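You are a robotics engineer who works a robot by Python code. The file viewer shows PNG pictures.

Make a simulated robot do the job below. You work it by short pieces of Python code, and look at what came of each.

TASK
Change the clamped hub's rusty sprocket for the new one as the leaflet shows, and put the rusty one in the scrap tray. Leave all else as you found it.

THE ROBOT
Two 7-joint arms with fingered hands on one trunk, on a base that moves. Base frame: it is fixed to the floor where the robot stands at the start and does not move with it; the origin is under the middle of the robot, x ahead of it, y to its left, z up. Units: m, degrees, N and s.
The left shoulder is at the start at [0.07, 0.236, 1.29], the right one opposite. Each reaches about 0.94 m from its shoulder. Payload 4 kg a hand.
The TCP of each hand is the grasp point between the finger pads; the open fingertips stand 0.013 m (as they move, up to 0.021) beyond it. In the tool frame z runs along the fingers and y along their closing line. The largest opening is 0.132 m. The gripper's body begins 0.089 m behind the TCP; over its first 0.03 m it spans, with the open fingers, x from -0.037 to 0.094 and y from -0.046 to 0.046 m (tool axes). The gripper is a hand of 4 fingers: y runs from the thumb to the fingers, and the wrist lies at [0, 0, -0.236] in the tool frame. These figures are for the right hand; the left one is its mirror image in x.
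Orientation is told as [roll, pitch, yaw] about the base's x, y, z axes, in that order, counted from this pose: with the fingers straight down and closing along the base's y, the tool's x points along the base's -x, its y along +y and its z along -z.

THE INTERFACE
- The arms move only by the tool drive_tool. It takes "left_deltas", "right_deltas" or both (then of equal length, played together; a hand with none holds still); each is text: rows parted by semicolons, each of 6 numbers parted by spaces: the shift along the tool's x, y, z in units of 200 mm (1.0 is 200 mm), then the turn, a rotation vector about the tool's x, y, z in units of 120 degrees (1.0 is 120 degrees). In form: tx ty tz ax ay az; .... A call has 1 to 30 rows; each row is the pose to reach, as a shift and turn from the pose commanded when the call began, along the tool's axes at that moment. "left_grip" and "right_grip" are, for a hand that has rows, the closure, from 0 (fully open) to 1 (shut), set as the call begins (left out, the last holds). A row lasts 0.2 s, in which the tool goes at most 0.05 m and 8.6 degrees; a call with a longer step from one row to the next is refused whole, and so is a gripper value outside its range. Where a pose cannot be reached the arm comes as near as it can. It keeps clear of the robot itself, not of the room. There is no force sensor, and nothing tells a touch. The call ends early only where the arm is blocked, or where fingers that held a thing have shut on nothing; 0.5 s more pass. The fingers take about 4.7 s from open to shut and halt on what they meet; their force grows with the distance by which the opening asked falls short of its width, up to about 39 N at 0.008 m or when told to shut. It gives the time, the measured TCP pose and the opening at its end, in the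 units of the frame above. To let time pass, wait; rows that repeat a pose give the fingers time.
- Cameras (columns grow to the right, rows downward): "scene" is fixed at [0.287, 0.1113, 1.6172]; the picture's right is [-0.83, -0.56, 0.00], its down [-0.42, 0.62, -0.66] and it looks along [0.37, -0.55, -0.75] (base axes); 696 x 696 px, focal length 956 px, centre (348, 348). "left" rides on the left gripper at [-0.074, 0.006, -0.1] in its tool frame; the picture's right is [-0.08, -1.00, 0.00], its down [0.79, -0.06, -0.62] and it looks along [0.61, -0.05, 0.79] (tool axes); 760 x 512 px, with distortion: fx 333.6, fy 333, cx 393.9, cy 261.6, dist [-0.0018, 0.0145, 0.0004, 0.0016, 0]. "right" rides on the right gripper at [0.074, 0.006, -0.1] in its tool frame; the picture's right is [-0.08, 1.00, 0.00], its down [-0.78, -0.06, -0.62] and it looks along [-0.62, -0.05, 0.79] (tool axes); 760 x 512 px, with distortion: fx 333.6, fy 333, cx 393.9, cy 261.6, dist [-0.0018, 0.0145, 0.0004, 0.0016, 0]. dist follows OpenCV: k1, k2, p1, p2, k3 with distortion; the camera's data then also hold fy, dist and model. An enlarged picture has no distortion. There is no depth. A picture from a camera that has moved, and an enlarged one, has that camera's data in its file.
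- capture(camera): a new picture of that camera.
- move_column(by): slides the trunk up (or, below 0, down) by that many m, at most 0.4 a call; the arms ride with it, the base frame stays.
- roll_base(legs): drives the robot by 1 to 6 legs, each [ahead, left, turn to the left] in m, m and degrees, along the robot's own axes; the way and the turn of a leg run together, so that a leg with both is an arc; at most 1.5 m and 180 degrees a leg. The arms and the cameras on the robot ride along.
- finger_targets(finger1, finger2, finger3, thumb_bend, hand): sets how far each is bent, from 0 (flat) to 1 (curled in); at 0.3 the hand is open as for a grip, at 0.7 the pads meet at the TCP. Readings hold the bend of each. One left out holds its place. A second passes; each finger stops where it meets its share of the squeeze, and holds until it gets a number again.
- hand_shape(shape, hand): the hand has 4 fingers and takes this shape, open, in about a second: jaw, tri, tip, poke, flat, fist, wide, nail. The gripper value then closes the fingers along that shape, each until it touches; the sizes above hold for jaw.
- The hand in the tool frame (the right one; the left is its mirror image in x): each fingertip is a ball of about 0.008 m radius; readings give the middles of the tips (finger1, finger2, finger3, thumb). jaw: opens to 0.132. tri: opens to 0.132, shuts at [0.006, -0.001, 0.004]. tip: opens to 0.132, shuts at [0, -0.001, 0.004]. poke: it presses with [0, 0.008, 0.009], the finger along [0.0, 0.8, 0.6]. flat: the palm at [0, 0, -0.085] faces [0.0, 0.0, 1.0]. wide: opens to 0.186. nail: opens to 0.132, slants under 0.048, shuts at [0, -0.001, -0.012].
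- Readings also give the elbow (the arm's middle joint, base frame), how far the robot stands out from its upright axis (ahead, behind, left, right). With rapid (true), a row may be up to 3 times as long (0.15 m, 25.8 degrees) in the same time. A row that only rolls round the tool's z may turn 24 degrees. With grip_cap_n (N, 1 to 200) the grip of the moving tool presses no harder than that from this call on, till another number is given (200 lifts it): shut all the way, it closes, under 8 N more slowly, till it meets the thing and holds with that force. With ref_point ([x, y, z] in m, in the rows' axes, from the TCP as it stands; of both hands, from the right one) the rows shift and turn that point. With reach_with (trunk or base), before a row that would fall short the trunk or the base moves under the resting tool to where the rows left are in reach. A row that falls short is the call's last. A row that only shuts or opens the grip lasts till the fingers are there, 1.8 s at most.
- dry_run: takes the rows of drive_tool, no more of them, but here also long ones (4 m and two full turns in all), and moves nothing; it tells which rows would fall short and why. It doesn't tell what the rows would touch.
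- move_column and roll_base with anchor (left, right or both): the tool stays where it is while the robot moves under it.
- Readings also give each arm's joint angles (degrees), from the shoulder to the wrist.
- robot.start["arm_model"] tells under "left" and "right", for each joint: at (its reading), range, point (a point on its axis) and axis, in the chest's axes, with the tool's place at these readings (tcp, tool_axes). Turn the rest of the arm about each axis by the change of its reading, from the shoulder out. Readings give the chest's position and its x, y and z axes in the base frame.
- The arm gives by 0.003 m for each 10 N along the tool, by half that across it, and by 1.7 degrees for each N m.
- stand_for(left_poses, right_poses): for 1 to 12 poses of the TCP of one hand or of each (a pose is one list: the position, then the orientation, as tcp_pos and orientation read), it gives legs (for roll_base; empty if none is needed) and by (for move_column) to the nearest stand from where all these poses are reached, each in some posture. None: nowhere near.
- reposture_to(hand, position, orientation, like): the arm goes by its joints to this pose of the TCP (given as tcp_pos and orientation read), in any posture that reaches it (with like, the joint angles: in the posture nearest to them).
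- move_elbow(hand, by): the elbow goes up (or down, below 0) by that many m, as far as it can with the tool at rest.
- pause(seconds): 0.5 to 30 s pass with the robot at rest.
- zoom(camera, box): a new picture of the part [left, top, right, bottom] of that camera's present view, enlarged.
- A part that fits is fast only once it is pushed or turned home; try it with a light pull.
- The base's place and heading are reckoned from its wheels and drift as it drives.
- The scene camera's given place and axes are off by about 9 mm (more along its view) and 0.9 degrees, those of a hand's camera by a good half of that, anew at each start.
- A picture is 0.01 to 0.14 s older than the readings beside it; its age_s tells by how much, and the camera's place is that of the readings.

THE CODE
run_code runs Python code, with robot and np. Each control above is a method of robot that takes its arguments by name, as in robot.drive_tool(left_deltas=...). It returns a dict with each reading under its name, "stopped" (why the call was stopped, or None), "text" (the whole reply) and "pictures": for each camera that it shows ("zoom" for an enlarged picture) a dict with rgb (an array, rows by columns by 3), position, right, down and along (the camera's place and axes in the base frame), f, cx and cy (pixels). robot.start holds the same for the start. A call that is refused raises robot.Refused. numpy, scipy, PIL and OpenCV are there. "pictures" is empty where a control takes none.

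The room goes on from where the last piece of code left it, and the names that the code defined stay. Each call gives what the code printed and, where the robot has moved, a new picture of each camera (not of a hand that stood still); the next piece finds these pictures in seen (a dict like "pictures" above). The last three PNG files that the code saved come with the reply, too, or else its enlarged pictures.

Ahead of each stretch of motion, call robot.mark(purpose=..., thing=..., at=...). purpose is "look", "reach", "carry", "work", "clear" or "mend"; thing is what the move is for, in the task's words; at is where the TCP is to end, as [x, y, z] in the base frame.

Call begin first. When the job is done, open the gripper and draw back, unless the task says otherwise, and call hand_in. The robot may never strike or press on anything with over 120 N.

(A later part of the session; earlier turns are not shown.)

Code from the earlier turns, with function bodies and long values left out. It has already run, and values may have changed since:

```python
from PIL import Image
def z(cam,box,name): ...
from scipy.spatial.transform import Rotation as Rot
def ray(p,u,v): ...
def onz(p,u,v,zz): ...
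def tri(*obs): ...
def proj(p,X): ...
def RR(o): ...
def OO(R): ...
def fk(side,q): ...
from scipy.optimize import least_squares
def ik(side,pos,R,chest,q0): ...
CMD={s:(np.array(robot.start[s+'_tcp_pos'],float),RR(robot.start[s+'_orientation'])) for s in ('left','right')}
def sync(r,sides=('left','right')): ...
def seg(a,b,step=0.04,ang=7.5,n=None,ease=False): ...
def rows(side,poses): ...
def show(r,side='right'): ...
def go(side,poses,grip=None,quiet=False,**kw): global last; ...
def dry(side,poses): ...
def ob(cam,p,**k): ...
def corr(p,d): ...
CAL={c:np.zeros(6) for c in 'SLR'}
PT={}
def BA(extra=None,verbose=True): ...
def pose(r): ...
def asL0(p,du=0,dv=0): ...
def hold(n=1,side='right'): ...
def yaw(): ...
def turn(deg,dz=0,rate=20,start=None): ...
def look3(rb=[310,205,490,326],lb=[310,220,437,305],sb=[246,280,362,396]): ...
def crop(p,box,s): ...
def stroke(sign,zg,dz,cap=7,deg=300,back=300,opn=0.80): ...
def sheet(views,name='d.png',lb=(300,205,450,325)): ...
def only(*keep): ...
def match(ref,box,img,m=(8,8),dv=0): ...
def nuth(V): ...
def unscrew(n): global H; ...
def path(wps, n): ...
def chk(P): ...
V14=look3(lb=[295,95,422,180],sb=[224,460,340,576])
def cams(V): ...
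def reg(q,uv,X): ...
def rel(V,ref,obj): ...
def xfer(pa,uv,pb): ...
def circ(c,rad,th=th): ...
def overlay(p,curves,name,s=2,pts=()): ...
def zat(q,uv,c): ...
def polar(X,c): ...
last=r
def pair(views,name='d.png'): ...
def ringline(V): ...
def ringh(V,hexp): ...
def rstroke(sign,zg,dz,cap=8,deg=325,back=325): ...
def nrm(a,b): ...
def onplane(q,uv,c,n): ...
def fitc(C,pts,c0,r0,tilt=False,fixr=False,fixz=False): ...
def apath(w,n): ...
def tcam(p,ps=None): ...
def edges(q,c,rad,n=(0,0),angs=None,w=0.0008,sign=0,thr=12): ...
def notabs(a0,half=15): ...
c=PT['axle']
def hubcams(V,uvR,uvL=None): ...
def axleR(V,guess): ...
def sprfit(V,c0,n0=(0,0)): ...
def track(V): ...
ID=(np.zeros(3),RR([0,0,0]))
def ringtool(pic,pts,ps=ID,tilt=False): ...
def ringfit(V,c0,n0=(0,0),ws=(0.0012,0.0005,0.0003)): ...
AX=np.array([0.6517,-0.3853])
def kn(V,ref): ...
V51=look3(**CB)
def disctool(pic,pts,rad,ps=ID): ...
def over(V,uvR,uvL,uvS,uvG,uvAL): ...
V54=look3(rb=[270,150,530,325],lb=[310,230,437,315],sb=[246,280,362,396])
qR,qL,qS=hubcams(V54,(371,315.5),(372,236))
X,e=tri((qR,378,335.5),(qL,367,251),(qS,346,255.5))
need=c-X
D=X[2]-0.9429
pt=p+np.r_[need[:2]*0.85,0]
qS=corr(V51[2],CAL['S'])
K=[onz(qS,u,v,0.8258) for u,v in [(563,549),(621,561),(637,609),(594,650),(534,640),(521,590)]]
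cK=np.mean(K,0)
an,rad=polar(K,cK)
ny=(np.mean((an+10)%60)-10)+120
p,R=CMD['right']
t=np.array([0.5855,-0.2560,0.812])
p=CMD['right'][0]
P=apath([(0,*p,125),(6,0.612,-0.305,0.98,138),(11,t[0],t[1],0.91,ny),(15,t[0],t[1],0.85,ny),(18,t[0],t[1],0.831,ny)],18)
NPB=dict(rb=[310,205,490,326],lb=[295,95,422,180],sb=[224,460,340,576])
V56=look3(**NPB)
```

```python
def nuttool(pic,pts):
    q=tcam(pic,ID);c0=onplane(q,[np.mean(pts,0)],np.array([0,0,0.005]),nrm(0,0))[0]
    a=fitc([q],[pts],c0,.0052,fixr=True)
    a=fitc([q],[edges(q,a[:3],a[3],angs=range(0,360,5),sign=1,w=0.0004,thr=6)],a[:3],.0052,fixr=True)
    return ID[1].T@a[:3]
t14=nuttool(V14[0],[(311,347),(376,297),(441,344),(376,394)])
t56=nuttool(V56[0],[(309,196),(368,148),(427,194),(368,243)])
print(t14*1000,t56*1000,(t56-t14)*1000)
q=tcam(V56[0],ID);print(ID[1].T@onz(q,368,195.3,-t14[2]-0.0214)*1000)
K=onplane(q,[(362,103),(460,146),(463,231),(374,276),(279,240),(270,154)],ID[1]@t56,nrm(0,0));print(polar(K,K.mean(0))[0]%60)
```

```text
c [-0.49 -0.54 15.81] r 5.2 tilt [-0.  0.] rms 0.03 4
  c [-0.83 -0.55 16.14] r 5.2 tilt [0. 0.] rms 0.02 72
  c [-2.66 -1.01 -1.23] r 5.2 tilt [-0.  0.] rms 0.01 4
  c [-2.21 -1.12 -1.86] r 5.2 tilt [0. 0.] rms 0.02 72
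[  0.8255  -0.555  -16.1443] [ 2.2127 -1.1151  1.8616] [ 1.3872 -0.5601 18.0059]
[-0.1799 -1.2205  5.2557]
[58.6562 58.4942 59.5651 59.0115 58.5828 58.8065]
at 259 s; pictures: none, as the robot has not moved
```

```python
C14=cams(V14);C56=cams(V56)
n14=tri((C14[1],365,339),(C14[2],330,363.5));n56=tri((C56[1],358.5,255),(C56[2],350.5,418))
j14=[tri((C14[1],479,291),(C14[2],131,471)),tri((C14[1],197,372),(C14[2],561,328))]
j56=[tri((C56[1],494,293),(C56[2],108,478)),tri((C56[1],143,392),(C56[2],628,318))]
print(n14,n56,j14,j56,sep='\n')
m14=(j14[0][0]+j14[1][0])/2;m56=(j56[0][0]+j56[1][0])/2
a14=RR([0,0,145]).T@(n14[0]-m14);a56=CMD['right'][1].T@(n56[0]-m56);print(a14*1000,a56*1000,(a56-a14)*1000)
# scene + hand camera only
def sr(C,uvj,uvn,uvR,R,jt):
    # nut in tool frame from scene ray (registered on joint mid point) and hand ray
    o,d=ray(C[2],*uvn);o2,d2=ray(C[2],*uvj);J=o2+d2*np.linalg.norm(m14-o2)
    o=R.T@(o-J)+jt;d=R.T@d
    o3,d3=ray(tcam(V14[0],(np.zeros(3),np.eye(3))),*uvR)
    M1=np.eye(3)-np.outer(d,d);M2=np.eye(3)-np.outer(d3,d3)
    return np.linalg.solve(M1+M2,M1@o+M2@o3)
jt=t14-a14
s14=sr(C14,(346,399.5),(330,363.5),(376,345.5),RR([0,0,145]),jt);s56=sr(C56,(368,398),(350.5,418),(368,195.3),CMD['right'][1],jt)
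print(s14*1000,s56*1000,(s56-s14)*1000)
```

```text
(array([ 0.5876, -0.2529,  0.844 ]), [0.00029643035354892823, 0.0002964303535490387])
(array([ 0.5856, -0.2543,  0.8274]), [0.00023683544560996366, 0.00023683544560974918])
[(array([ 0.5995, -0.2185,  0.8479]), [0.0001577121287455938, 0.00015771212874555142]), (array([ 0.561 , -0.278 ,  0.8456]), [0.00023724575189491856, 0.00023724575189475736])]
[(array([ 0.6011, -0.2149,  0.8495]), [0.0002550432137613541, 0.00025504321376120545]), (array([ 0.5519, -0.2836,  0.8493]), [0.00013291478980697203, 0.00013291478980705695])]
[ 8.6997 -0.4484  2.7308] [10.2706 -1.4566 21.9761] [ 1.5709 -1.0083 19.2453]
[  0.8165  -0.3042 -16.0468] [ 1.9475 -1.1179  2.4114] [ 1.131  -0.8137 18.4582]
at 259 s; pictures: none, as the robot has not moved
```

```python
p,R=CMD['right'];t=p+R@[0.0016,-0.0011,0.0176];R=RR([0,0,ny-1.0])
r=go('right',[(t+[0,0,h],R) for h in (0.011,0.005,0.001,0)],quiet=True)
V57=look3(**NPB)
r=go('right',hold(1),grip=1.0,grip_cap_n=8)
robot.mark(purpose='carry',thing='hub nut',at=[*AX,0.943])
r=go('right',[(t+[0,0,h],R) for h in (0.004,0.011,0.019)])
V58=look3(**NPB)
```

```text
t 261.5 stopped None pos [0.5879, -0.2567, 0.8147] ori [0.1, 0.1, 142.1] open 0.0129 
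  bend [0.09, 0.72, 0.12, 0.55] tips [[0.023, 0.0952, -0.006], [-0.001, 0.0129, -0.0115], [-0.0237, 0.0906, -0.0039], [0.0, -0.0172, -0.0125]] 
  q [92.3, 12.1, -124.3, 103.5, -56.5, -5.4, -53.0] cmd [ 0.5874 -0.2561  0.8134] [  0.    0.  141.8] chest [0.1587, -0.2057, 1.2899]
t 262.6 stopped None pos [0.5863, -0.2556, 0.8312] ori [0.1, 0.1, 142.1] open 0.0125 
  bend [0.22, 0.72, 0.23, 0.55] tips [[0.0225, 0.0823, 0.0028], [-0.001, 0.0129, -0.0115], [-0.0234, 0.0816, 0.0033], [0.0, -0.0172, -0.0125]] 
  q [94.2, 12.9, -123.0, 105.6, -57.9, -4.3, -51.8] cmd [ 0.5874 -0.2561  0.8324] [  0.    0.  141.8] chest [0.1587, -0.2058, 1.2899]
at 263 s; pictures: scene, right, a.png, b.png, c.png
```

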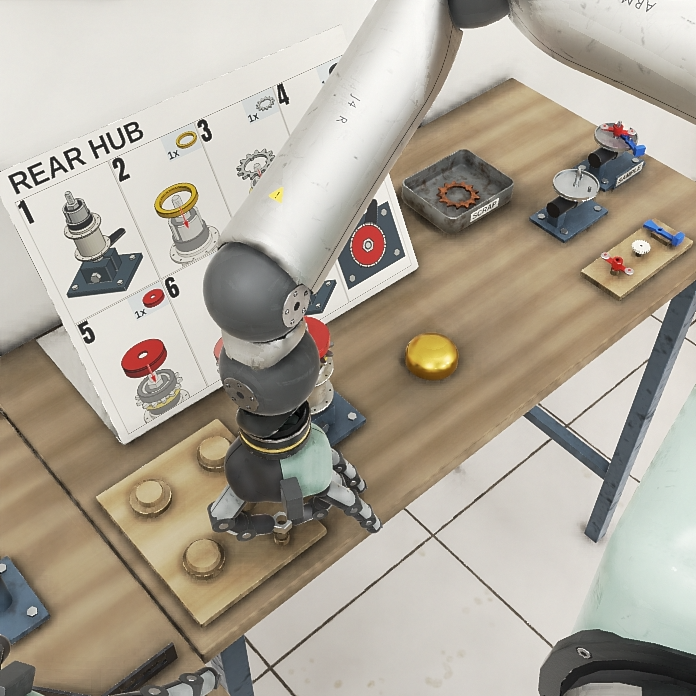

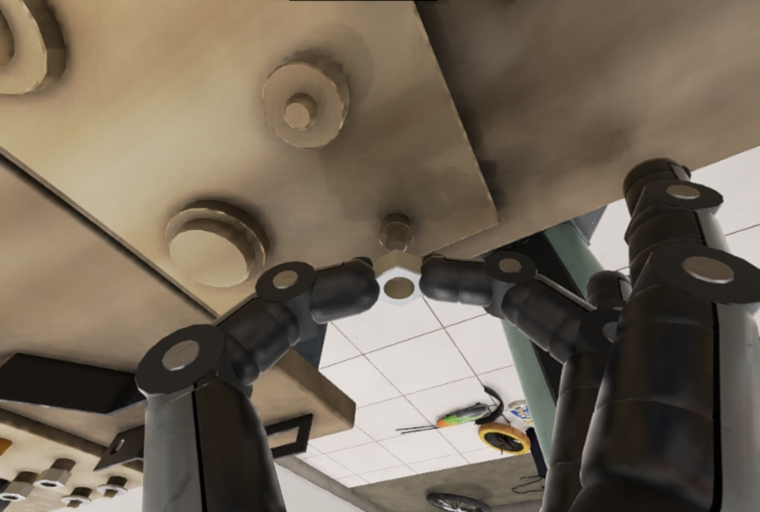

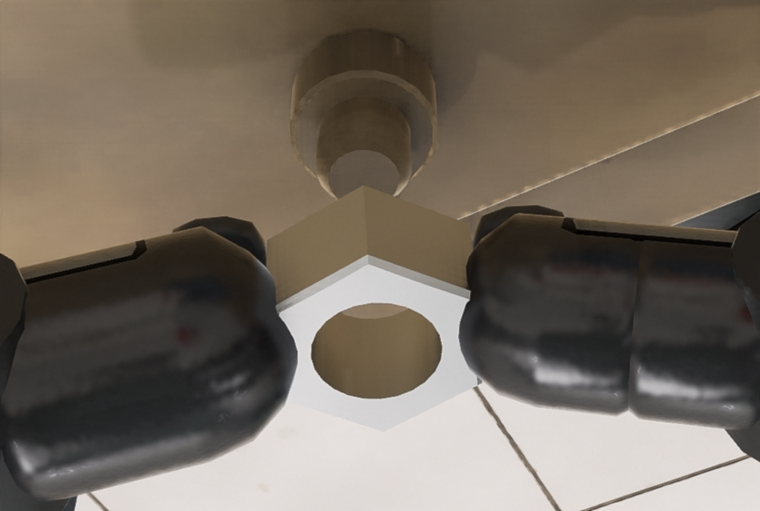

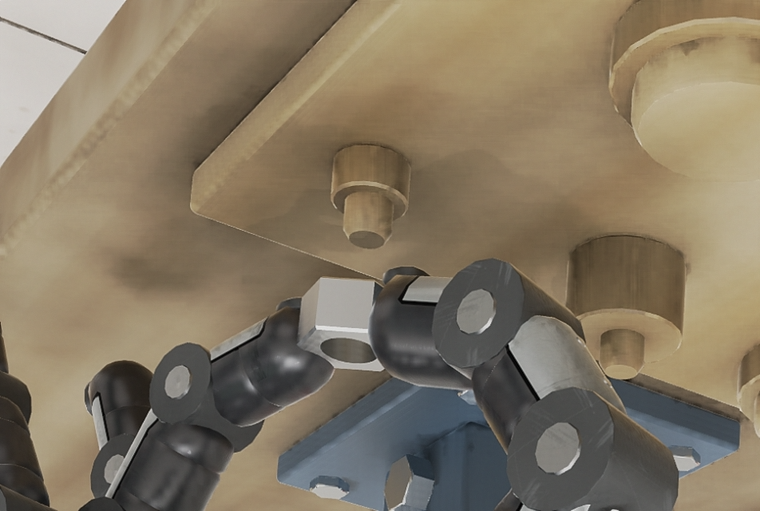

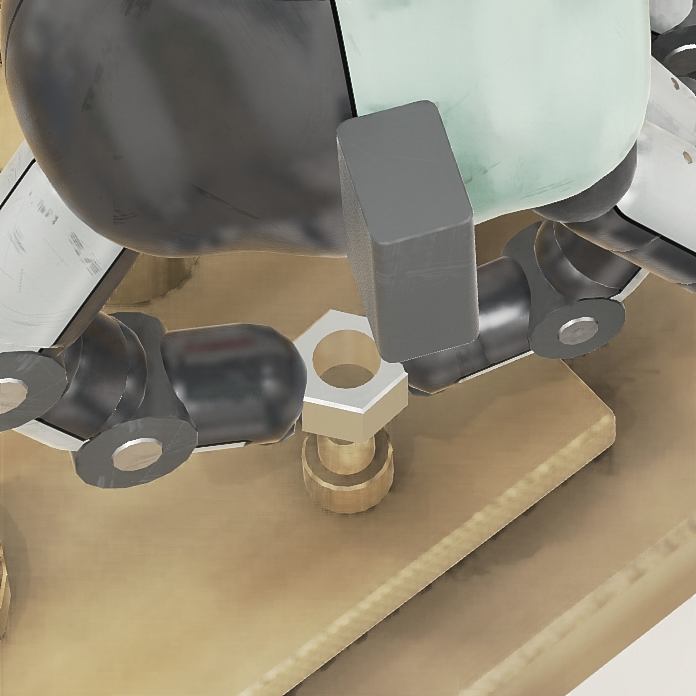

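```python
t58=nuttool(V58[0],[(311,352),(376,303),(442,349),(376,399)]);print(t58*1000)
p=CMD['right'][0];HX=np.array([0.6514,-0.3854])
P=apath([(0,*p,141.8),(4,p[0]+0.003,p[1]-0.008,0.95,139),(7,0.625,-0.335,0.982,136),(10,*HX,0.974,134.6),(13,*HX,0.957,134.6)],13)
r=go('right',P)
NH=dict(rb=[310,205,490,326],lb=[310,230,437,315],sb=[246,265,362,381])
V59=look3(**NH)
```

```text
c [-0.16 -0.52 16.1 ] r 5.2 tilt [-0.  0.] rms 0.0 4
  c [-0.1  -0.57 15.96] r 5.2 tilt [0. 0.] rms 0.06 72
[  0.1015  -0.5705 -15.9636]
t 265.7 stopped None pos [0.6517, -0.3853, 0.9565] ori [0.1, -0.2, 135.0] open 0.0123 
  bend [0.26, 0.72, 0.27, 0.55] tips [[0.0226, 0.0776, 0.0028], [-0.001, 0.0129, -0.0115], [-0.0229, 0.0769, 0.0045], [-0.0001, -0.0175, -0.0111]] 
  q [110.6, 33.8, -121.6, 109.9, -65.7, 9.6, -61.7] cmd [ 0.6514 -0.3854  0.957 ] [  0.    0.  134.6] chest [0.1594, -0.2059, 1.2884]
at 266 s; pictures: scene, right, a.png, b.png, c.png
```

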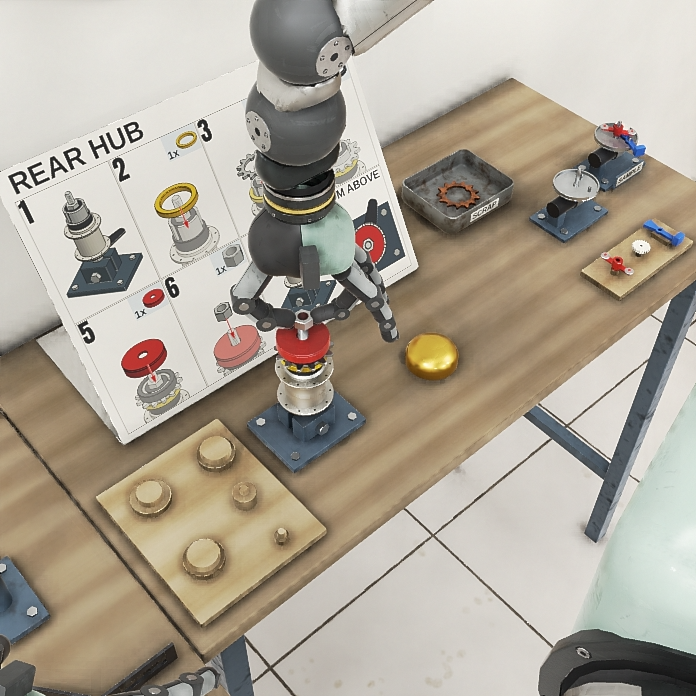

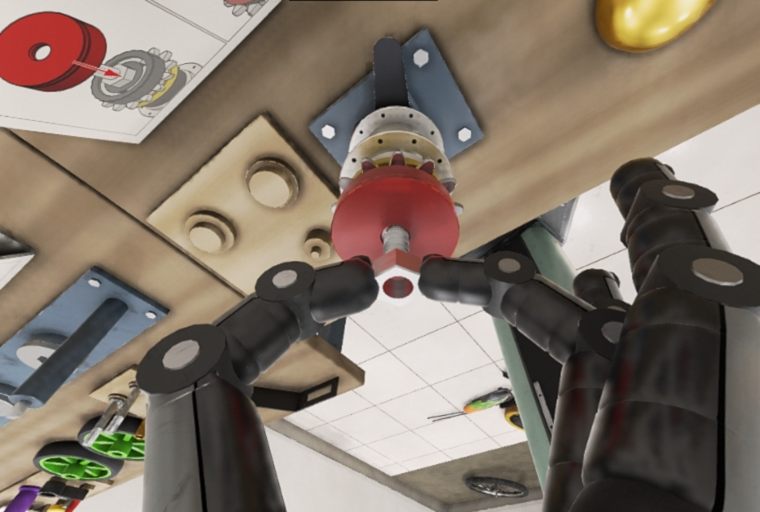

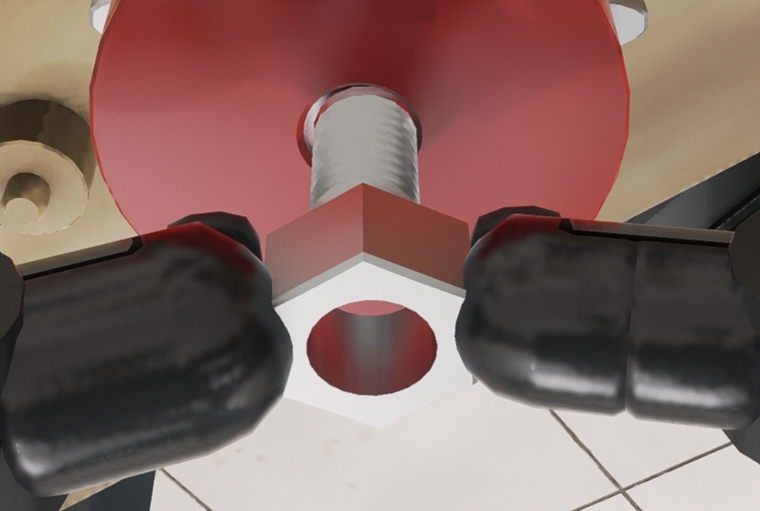

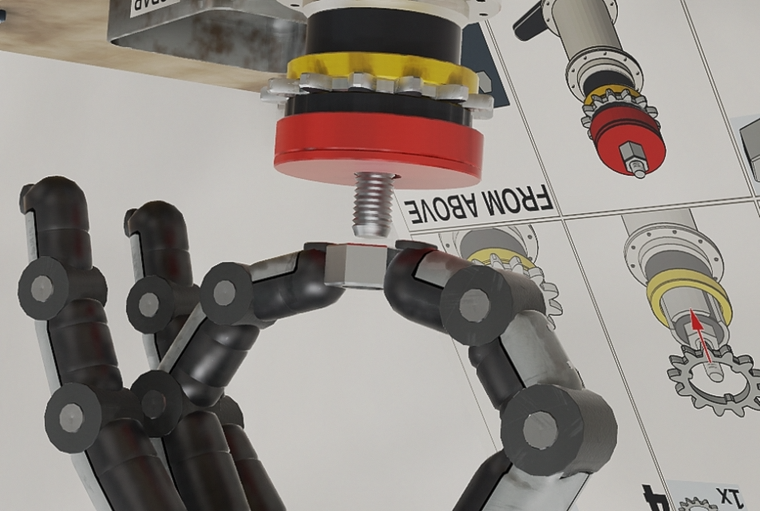

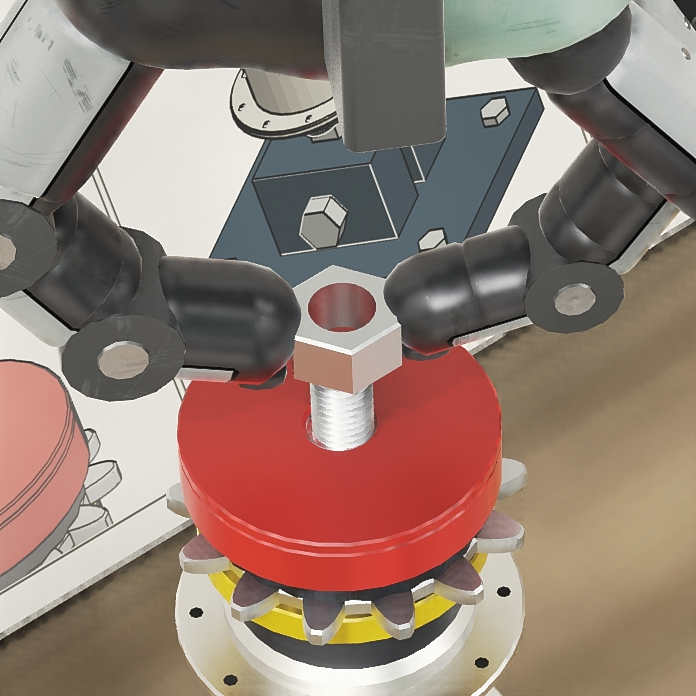

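```python
def hexfit(Q,obs,x0):
    def model(x,k,lev):
        Rn=Rot.from_rotvec([x[3],x[4],0]).as_matrix()
        if lev=='c': return x[:3]+Rn@[0,0,x[7]+0.0004]
        a=x[5]+np.radians(60*k)
        return x[:3]+Rn@[x[6]*np.cos(a),x[6]*np.sin(a),x[7] if lev=='t' else 0.0004]
    def f(x):
        res=[]
        for ci,k,lev,u,v in obs:
            q=Q[ci];X=model(x,k,lev)
            if ci==0: X=X+x[8]*q['down']+x[9]*q['right']
            res+=list((proj(q,X)-[u,v])/q['f']*np.linalg.norm(X-q['position'])*1000)
        return np.r_[res,x[8]*300,x[9]*1500]
    s=least_squares(f,x0,loss='soft_l1',f_scale=.15,x_scale=[1e-3]*3+[.02]*3+[1e-3]*4)
    x=s.x;print('bottom centre need',((c-x[:3])*1000).round(2),'tilt',np.degrees(x[3:5]).round(1),'ang',np.degrees(x[5]).round(1),(x[6:]*1000).round(2),'rms',np.sqrt(np.mean(s.fun**2)).round(2));return x
RW59=seen['right'];qw=tcam(RW59)
e=np.mean([PT[n]-onz(qw,*uv,PT[n][2]) for n,uv in dict(bBL=(329,131.5),bFR=(464,134.5)).items()],0);print(e*1000)
_,qL,qS=hubcams(V59,(380,300),(371.5,236))
qR=tcam(V59[0]);print(proj(qR,c-[0,0,.008]),proj(qR,[c[0]+.0006,c[1]-.0002,.9429]))
qR=reg(qR,(360,130),onz(qS,339.5,423,.9429))
x=hexfit((qR,qL,qS),[(0,3,'t',364,253),(0,3,'b',363,183),(0,4,'b',267,237),(0,2,'b',467,223),(0,0,'c',371.5,347.5),
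 (2,0,'t',351,354),(2,0,'b',352,394),(2,1,'t',401,323),(2,1,'b',402,363),(2,-1,'t',294,340),(2,-1,'b',295,379),(2,0,'c',342,307),
 (1,1,'b',326,249),(1,1,'t',325,282),(1,0,'b',346,246),(1,0,'t',346,283),(1,-1,'b',387,247)],np.r_[c+[0,0,.003],0,0,np.radians(133),.0097,.009,0,0])
Image.fromarray(np.hstack([crop(V59[1],(300,200,430,310),6),crop(V59[2],(270,250,435,415),4)])).save('d.png')
```

```text
[ 0.3744 -0.4302  0.    ]
[365.0308 175.6728] [361.7005 128.8732]
bottom centre need [ 1.35 -0.69 -3.28] tilt [0.  1.1] ang 135.3 [9.81 9.39 1.2  0.  ] rms 0.17
at 266 s; pictures: d.png
```

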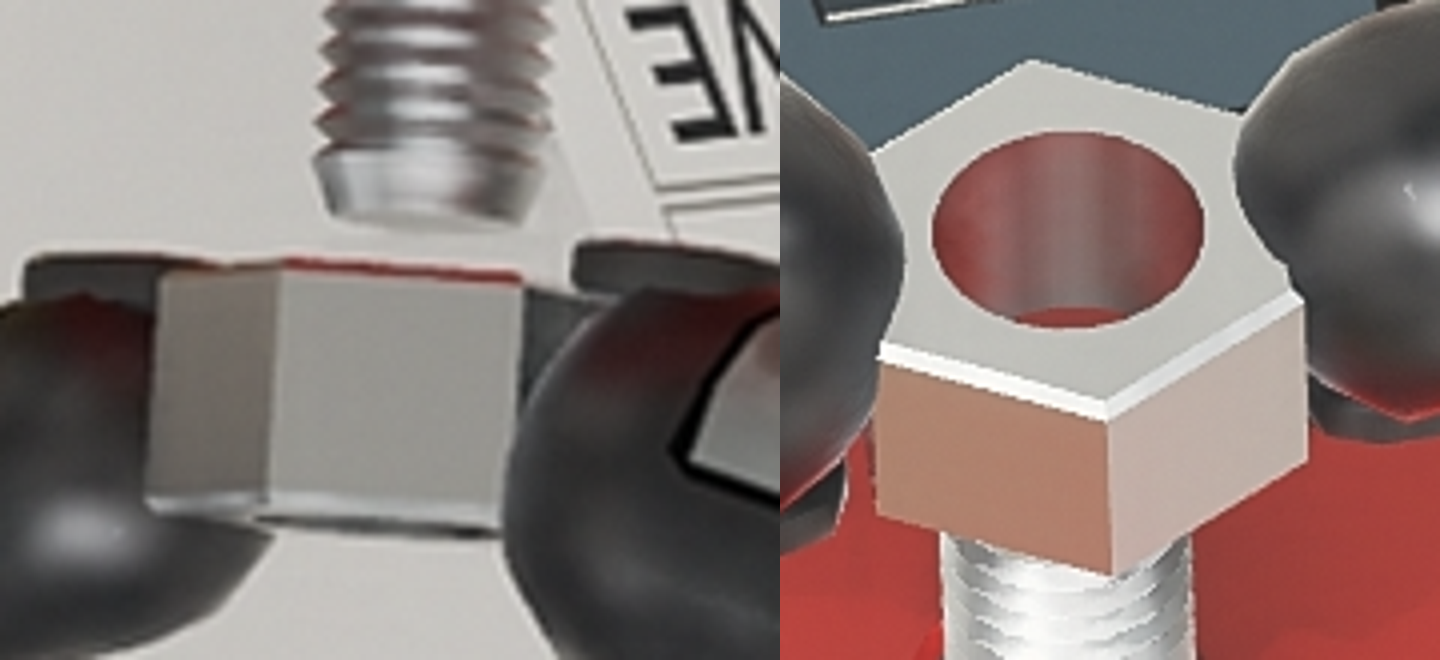

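```python
p,R=CMD['right']
r=go('right',[(p+[0.0009,-0.0004,-h],R) for h in (0.001,0.0024)])
V60=look3(**NH)
print('L axle',match(V59[1]['rgb'],(290,60,470,190),V60[1]['rgb']))
print('L nut',match(V59[1]['rgb'],(330,250,440,300),V60[1]['rgb'],m=(12,16)))
print('S nut',match(V59[2]['rgb'],(300,275,400,380),V60[2]['rgb'],m=(14,22)))
print('R cap',match(V59[0]['rgb'],(290,70,430,150),V60[0]['rgb'],m=(22,40)))
```

```text
t 266.4 stopped None pos [0.6533, -0.3866, 0.9537] ori [0.1, -0.1, 135.0] open 0.0123 
  bend [0.26, 0.72, 0.27, 0.55] tips [[0.0226, 0.0776, 0.0028], [-0.001, 0.0129, -0.0115], [-0.0229, 0.0769, 0.0045], [-0.0001, -0.0175, -0.0111]] 
  q [110.3, 33.7, -121.7, 109.5, -65.6, 9.4, -61.9] cmd [ 0.6523 -0.3858  0.9546] [  0.    0.  134.6] chest [0.1593, -0.2059, 1.2884]
L axle (np.float64(0.19524569809436798), np.float64(-0.1095280572772026), np.float32(0.99666905))
L nut (np.float64(5.748104214668274), np.float64(-9.008525197394192), np.float32(0.98709923))
S nut (np.float64(-5.921829231083393), np.float64(6.3088074922561646), np.float32(0.96760726))
R cap (np.float64(9.944644689559937), np.float64(22.02603411860764), np.float32(0.9855853))
at 266 s; pictures: scene, a.png, b.png, c.png
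```

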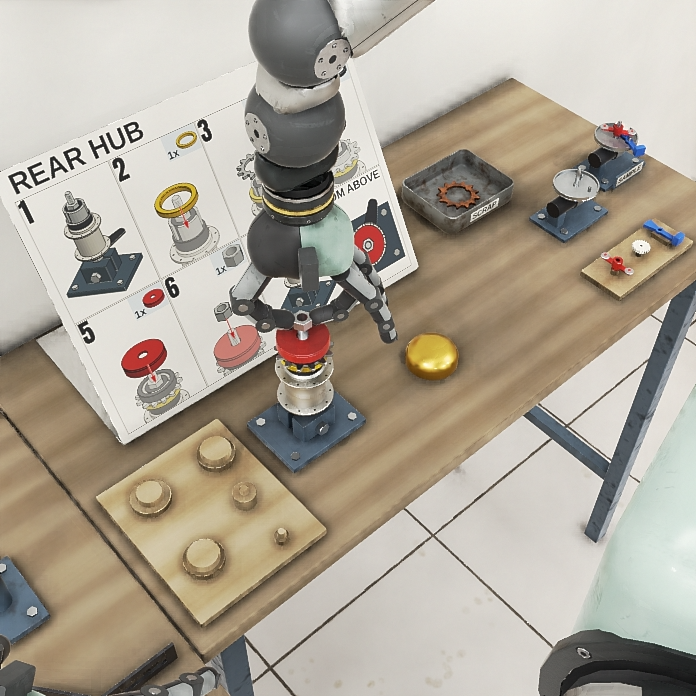

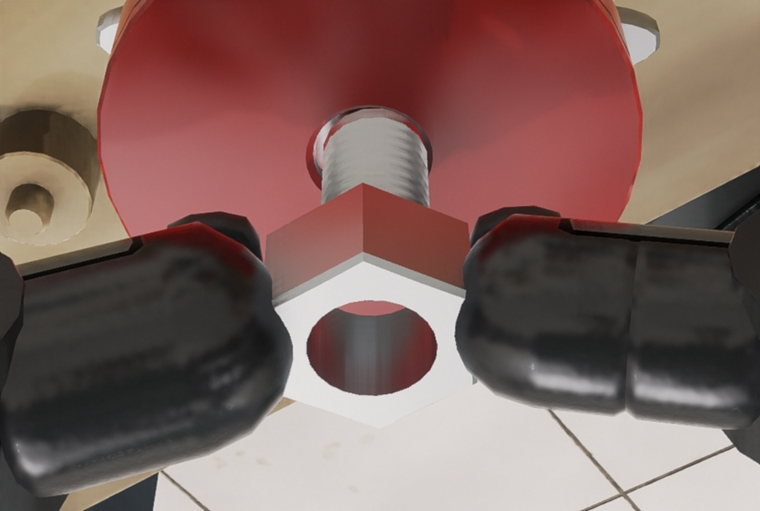

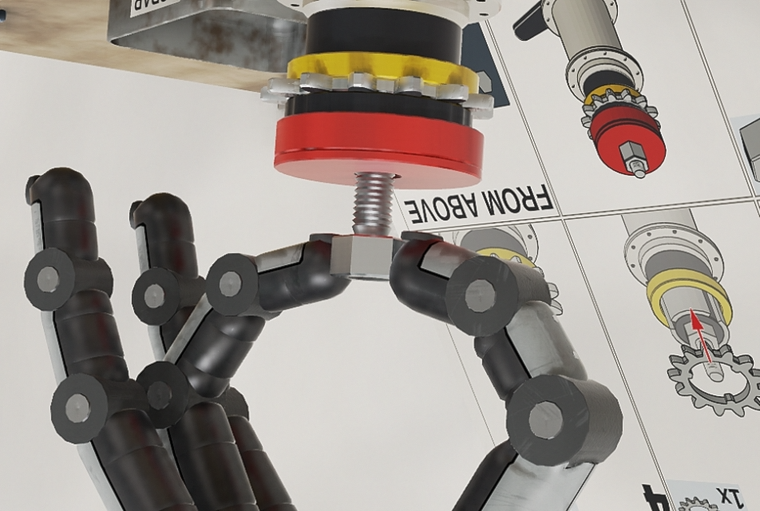

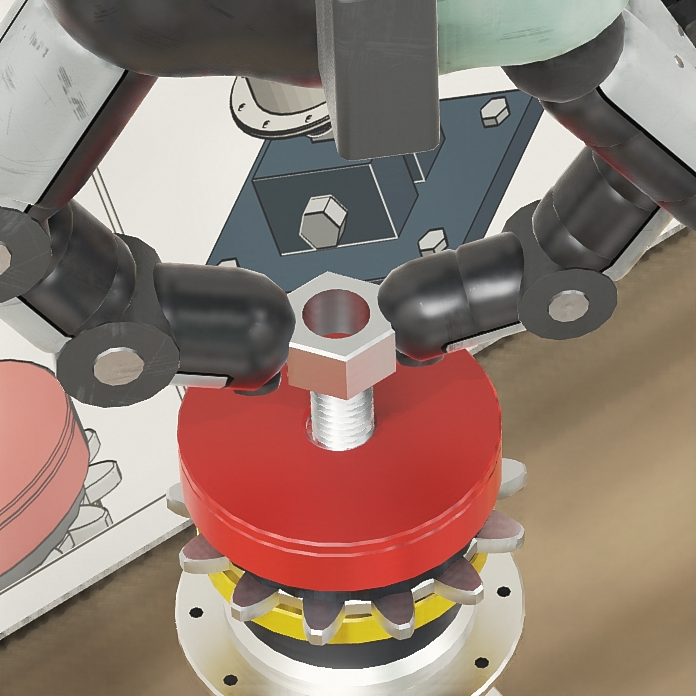

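```python
p,R=CMD['right']
r=go('right',[(p+[-0.0002,-0.00035,-h],R) for h in (0.0005,0.002,0.004,0.006)])
V61=look3(**NH)
```

```text
t 267.4 stopped None pos [0.6516, -0.3859, 0.9491] ori [0.1, -0.1, 135.0] open 0.0123 
  bend [0.26, 0.72, 0.27, 0.55] tips [[0.0226, 0.0776, 0.0028], [-0.001, 0.0129, -0.0115], [-0.0229, 0.0769, 0.0045], [-0.0001, -0.0175, -0.0111]] 
  q [109.7, 33.6, -121.9, 109.2, -65.2, 8.8, -62.0] cmd [ 0.6521 -0.3862  0.9486] [  0.    0.  134.6] chest [0.1594, -0.2059, 1.2884]
at 267 s; pictures: scene, right, a.png, b.png, c.png
```

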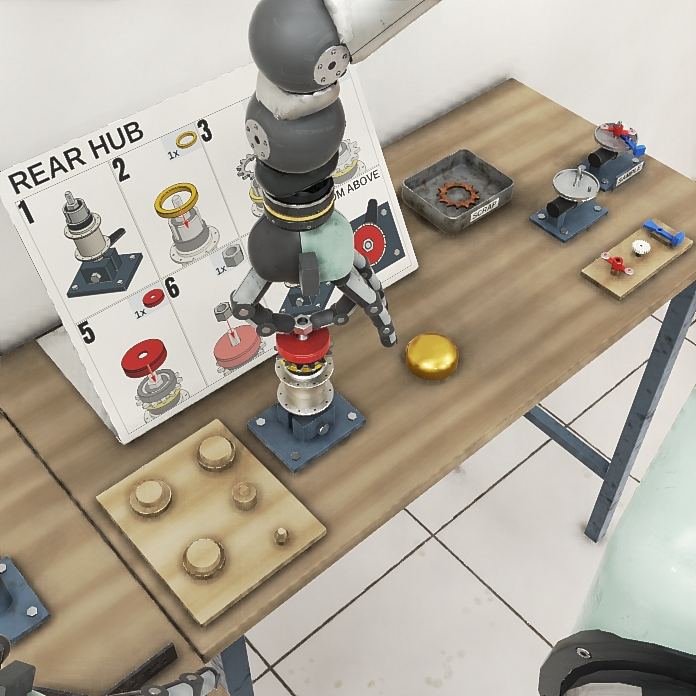

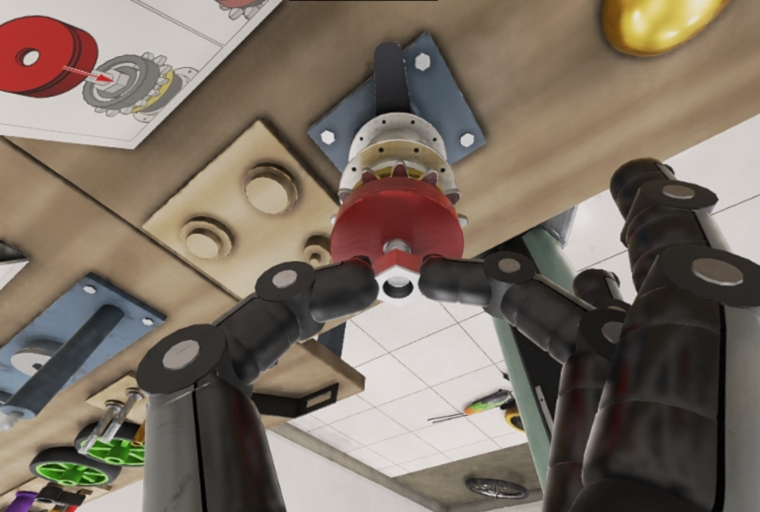

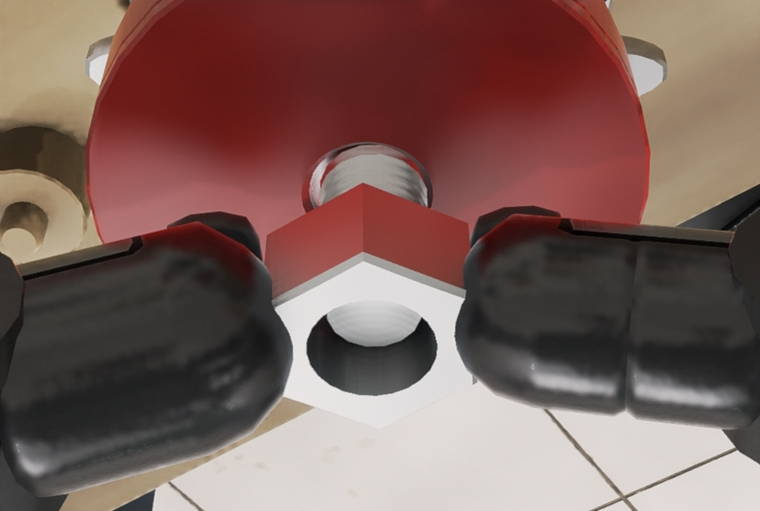

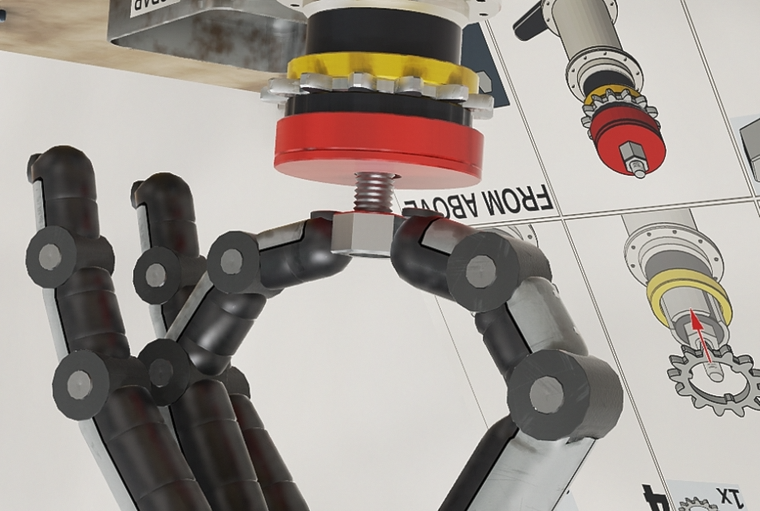

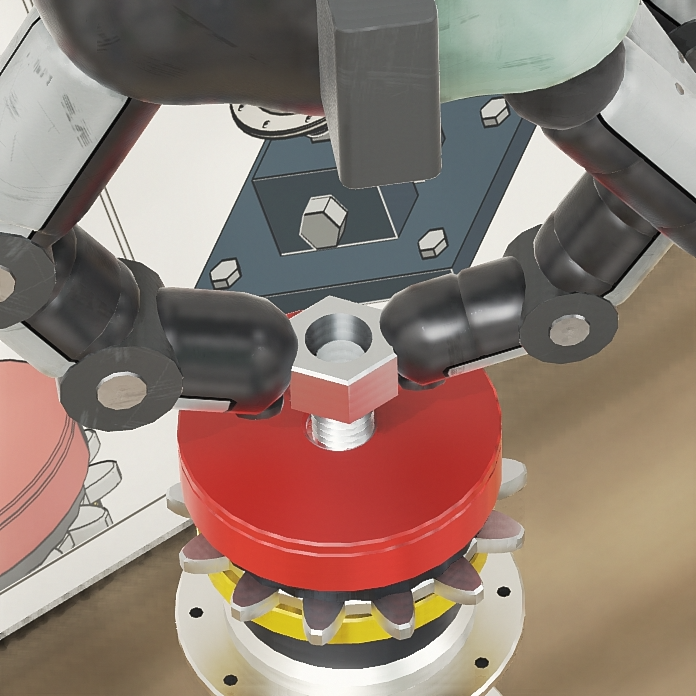

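```python
p,R=CMD['right']
r=go('right',[(p+[-0.0001,0.0001,-h],R) for h in (0.003,0.0055,0.007,0.0078)])
V62=look3()
robot.mark(purpose='work',thing='hub nut',at=[*AX,0.941])
P=turn(-150,dz=-0.0003,rate=15);p=CMD['right'][0]
P=[(np.r_[p[:2]+(AX-p[:2])*(i+1)/len(P),a[2]],b) for i,(a,b) in enumerate(P)]
r=go('right',P)
V63=look3()
sheet([V62,V63]);only('c','d')
```

```text
t 268.4 stopped None pos [0.6515, -0.3866, 0.9409] ori [0.0, -0.1, 135.0] open 0.0123 
  bend [0.26, 0.73, 0.27, 0.55] tips [[0.0226, 0.0776, 0.0028], [-0.001, 0.0129, -0.0115], [-0.0229, 0.0769, 0.0045], [-0.0001, -0.0175, -0.0111]] 
  q [109.4, 33.1, -123.3, 109.1, -63.7, 8.2, -61.9] cmd [ 0.652  -0.3861  0.9408] [  0.    0.  134.6] chest [0.1597, -0.2067, 1.2888]
t 270.8 stopped None pos [0.6515, -0.384, 0.9418] ori [-0.1, -0.1, -15.8] open 0.0124 
  bend [0.26, 0.72, 0.27, 0.55] tips [[0.0226, 0.0776, 0.0028], [-0.001, 0.0129, -0.0115], [-0.0229, 0.0769, 0.0045], [0.0004, -0.0169, -0.0134]] 
  q [103.5, 35.4, -115.0, 108.2, -70.4, 5.0, 86.9] cmd [ 0.6517 -0.3853  0.9405] [  0.    0.  -15.4] chest [0.1584, -0.206, 1.2888]
at 271 s; pictures: scene, right, c.png, d.png
```

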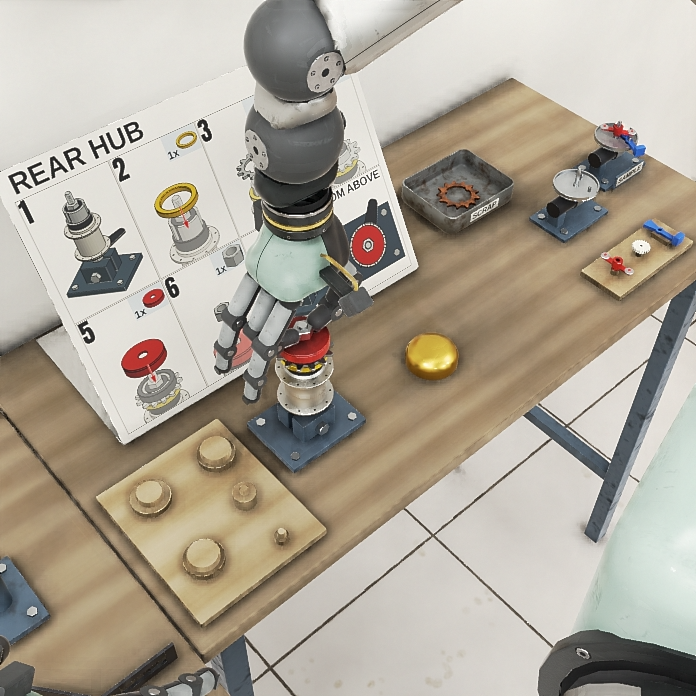

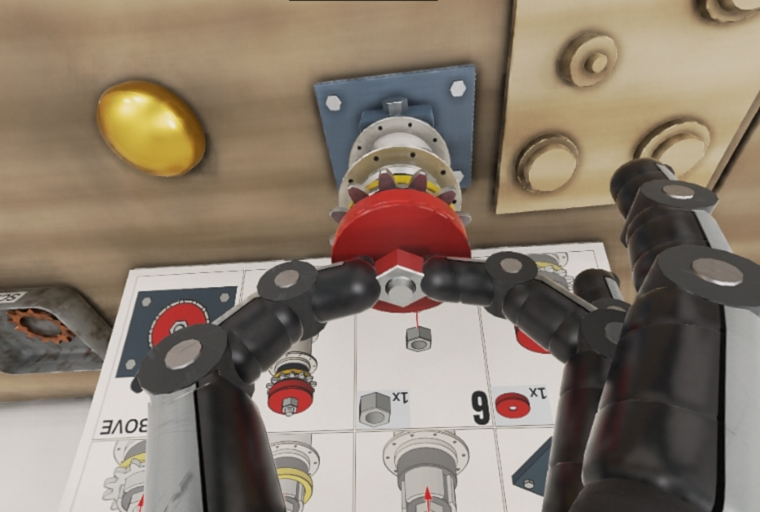

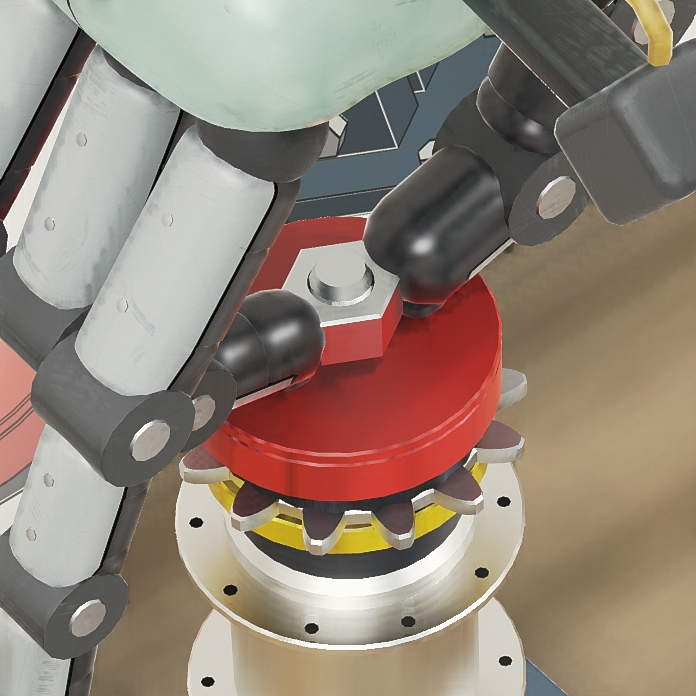

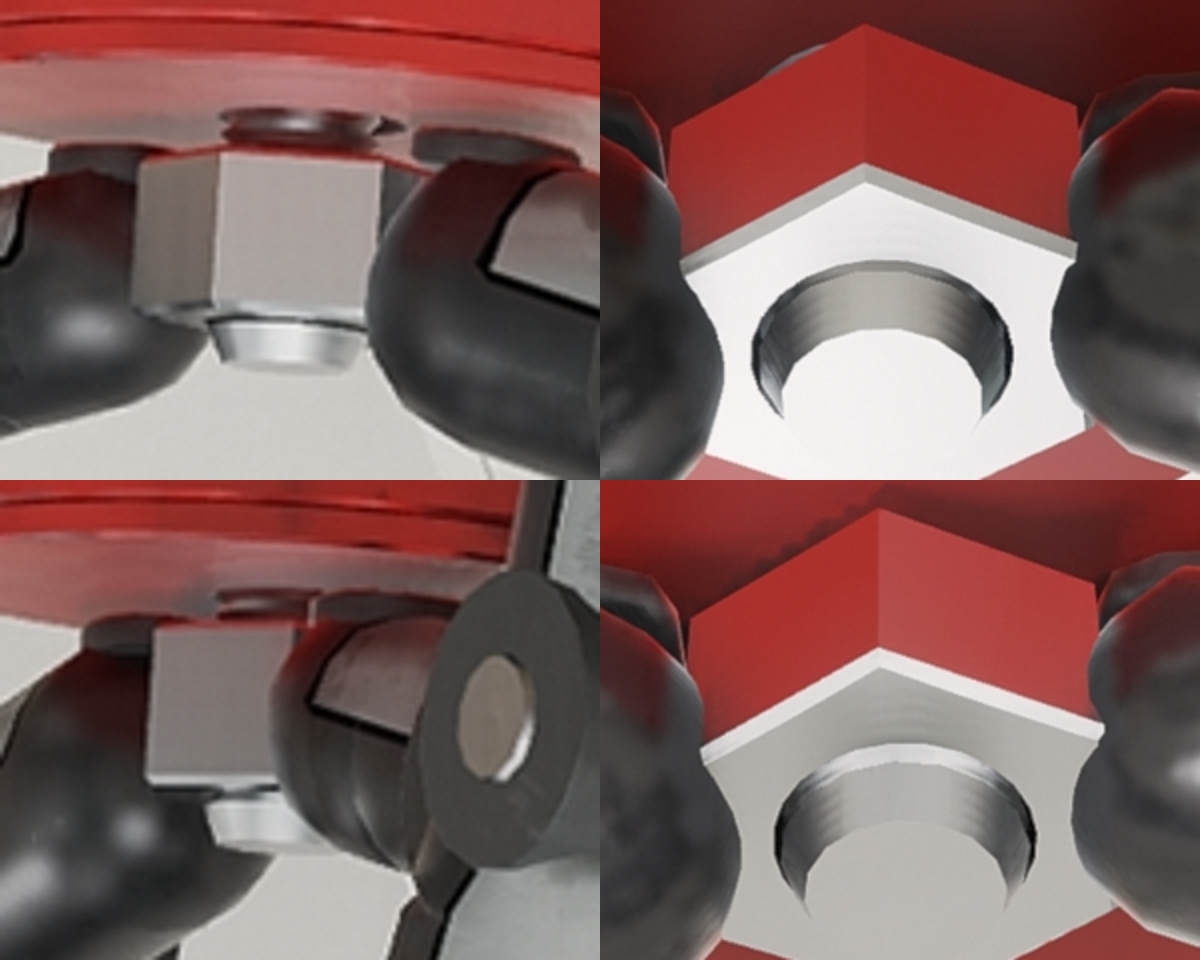

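```python
print(CMD['right'][0], yaw())
print({k:v for k,v in last.items() if k not in ('pictures','text')})
V=look3()
```

```text
[ 0.6517 -0.3853  0.9405] -15.400000000000015
{'stopped': None, 'time': 270.8, 'left_tcp_pos': [0.5557, -0.0141, 0.9964], 'left_orientation': [0.2, 45.2, 107.1], 'left_opening': 0.132, 'left_shape': 'jaw', 'left_bend': [0.3, 0.3, 0.3, 0.3], 'left_fingertips': [[-0.0232, 0.074, 0.0049], [-0.0005, 0.0744, 0.005], [0.0222, 0.0747, 0.0048], [-0.0003, -0.076, 0.0035]], 'left_joint angles': [83.8, 87.4, -98.9, 134.8, -39.3, 10.3, -26.7], 'left_elbow': [0.2694, 0.3748, 1.2786], 'right_tcp_pos': [0.6515, -0.384, 0.9418], 'right_orientation': [-0.1, -0.1, -15.8], 'right_opening': 0.0124, 'right_shape': 'nail', 'right_bend': [0.26, 0.72, 0.27, 0.55], 'right_fingertips': [[0.0226, 0.0776, 0.0028], [-0.001, 0.0129, -0.0115], [-0.0229, 0.0769, 0.0045], [0.0004, -0.0169, -0.0134]], 'right_joint angles': [103.5, 35.4, -115.0, 108.2, -70.4, 5.0, 86.9], 'right_elbow': [0.5203, -0.618, 1.3484], "right joints allow a turn about the tool's z of": [90.0, -260.0], 'trunk travel left (down, up)': [-0.769, 0.171], 'robot x, y, heading': [0.1527, -0.206, -0.1], 'stands out': [0.551, 0.288, 0.654, 0.488], 'chest position': [0.1584, -0.206, 1.2888], 'chest axes': [[1.0, -0.0013, -0.003], [0.0013, 1.0, -0.0013], [0.003, 0.0013, 1.0]]}
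at 271 s; pictures: a.png, b.png, c.png
```

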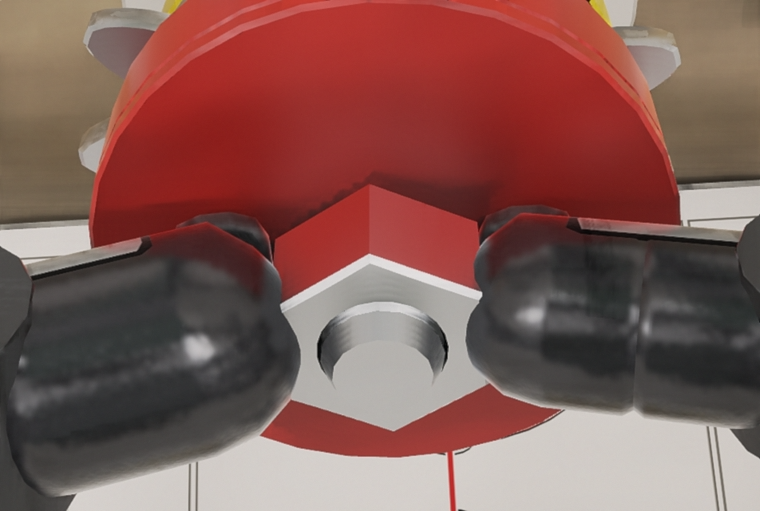

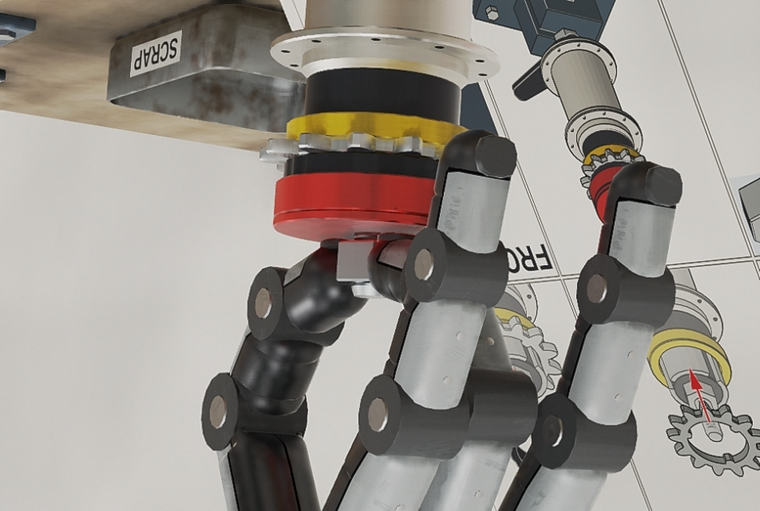

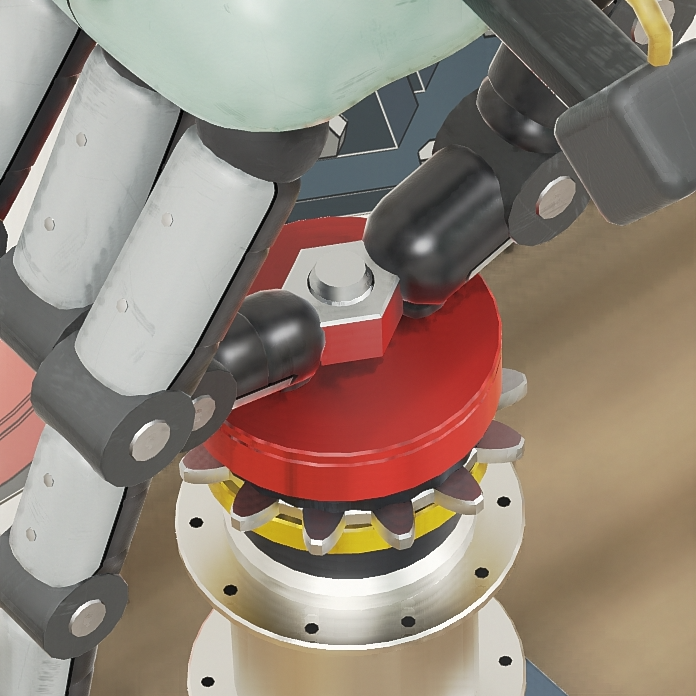

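```python
robot.mark(purpose='work',thing='hub nut',at=[0.6517,-0.3853,0.9412])
ST2=[stroke(-1,0.9420,-0.0008,cap=8,back=240)]
print(nuth(ST2[0][0]), yaw())
sheet(ST2[-1]); only('c','d')
```

```text
open 0.0268 closed 0.0133 [0.6516, -0.3859, 0.9418] [-0.2, 0.1, -135.4] [113.1, 30.9, -128.7, 109.8, -58.9, 10.1, -149.8] 276.2
   end 0.0122 [0.6532, -0.3841, 0.9418] [0.2, -0.2, -75.8] [101.6, 36.1, -112.1, 107.9, -72.6, 3.9, 146.3] 279.4 None
(np.float64(2.46), 0.84) -75.40000000000005
at 279 s; pictures: scene, right, c.png, d.png
```

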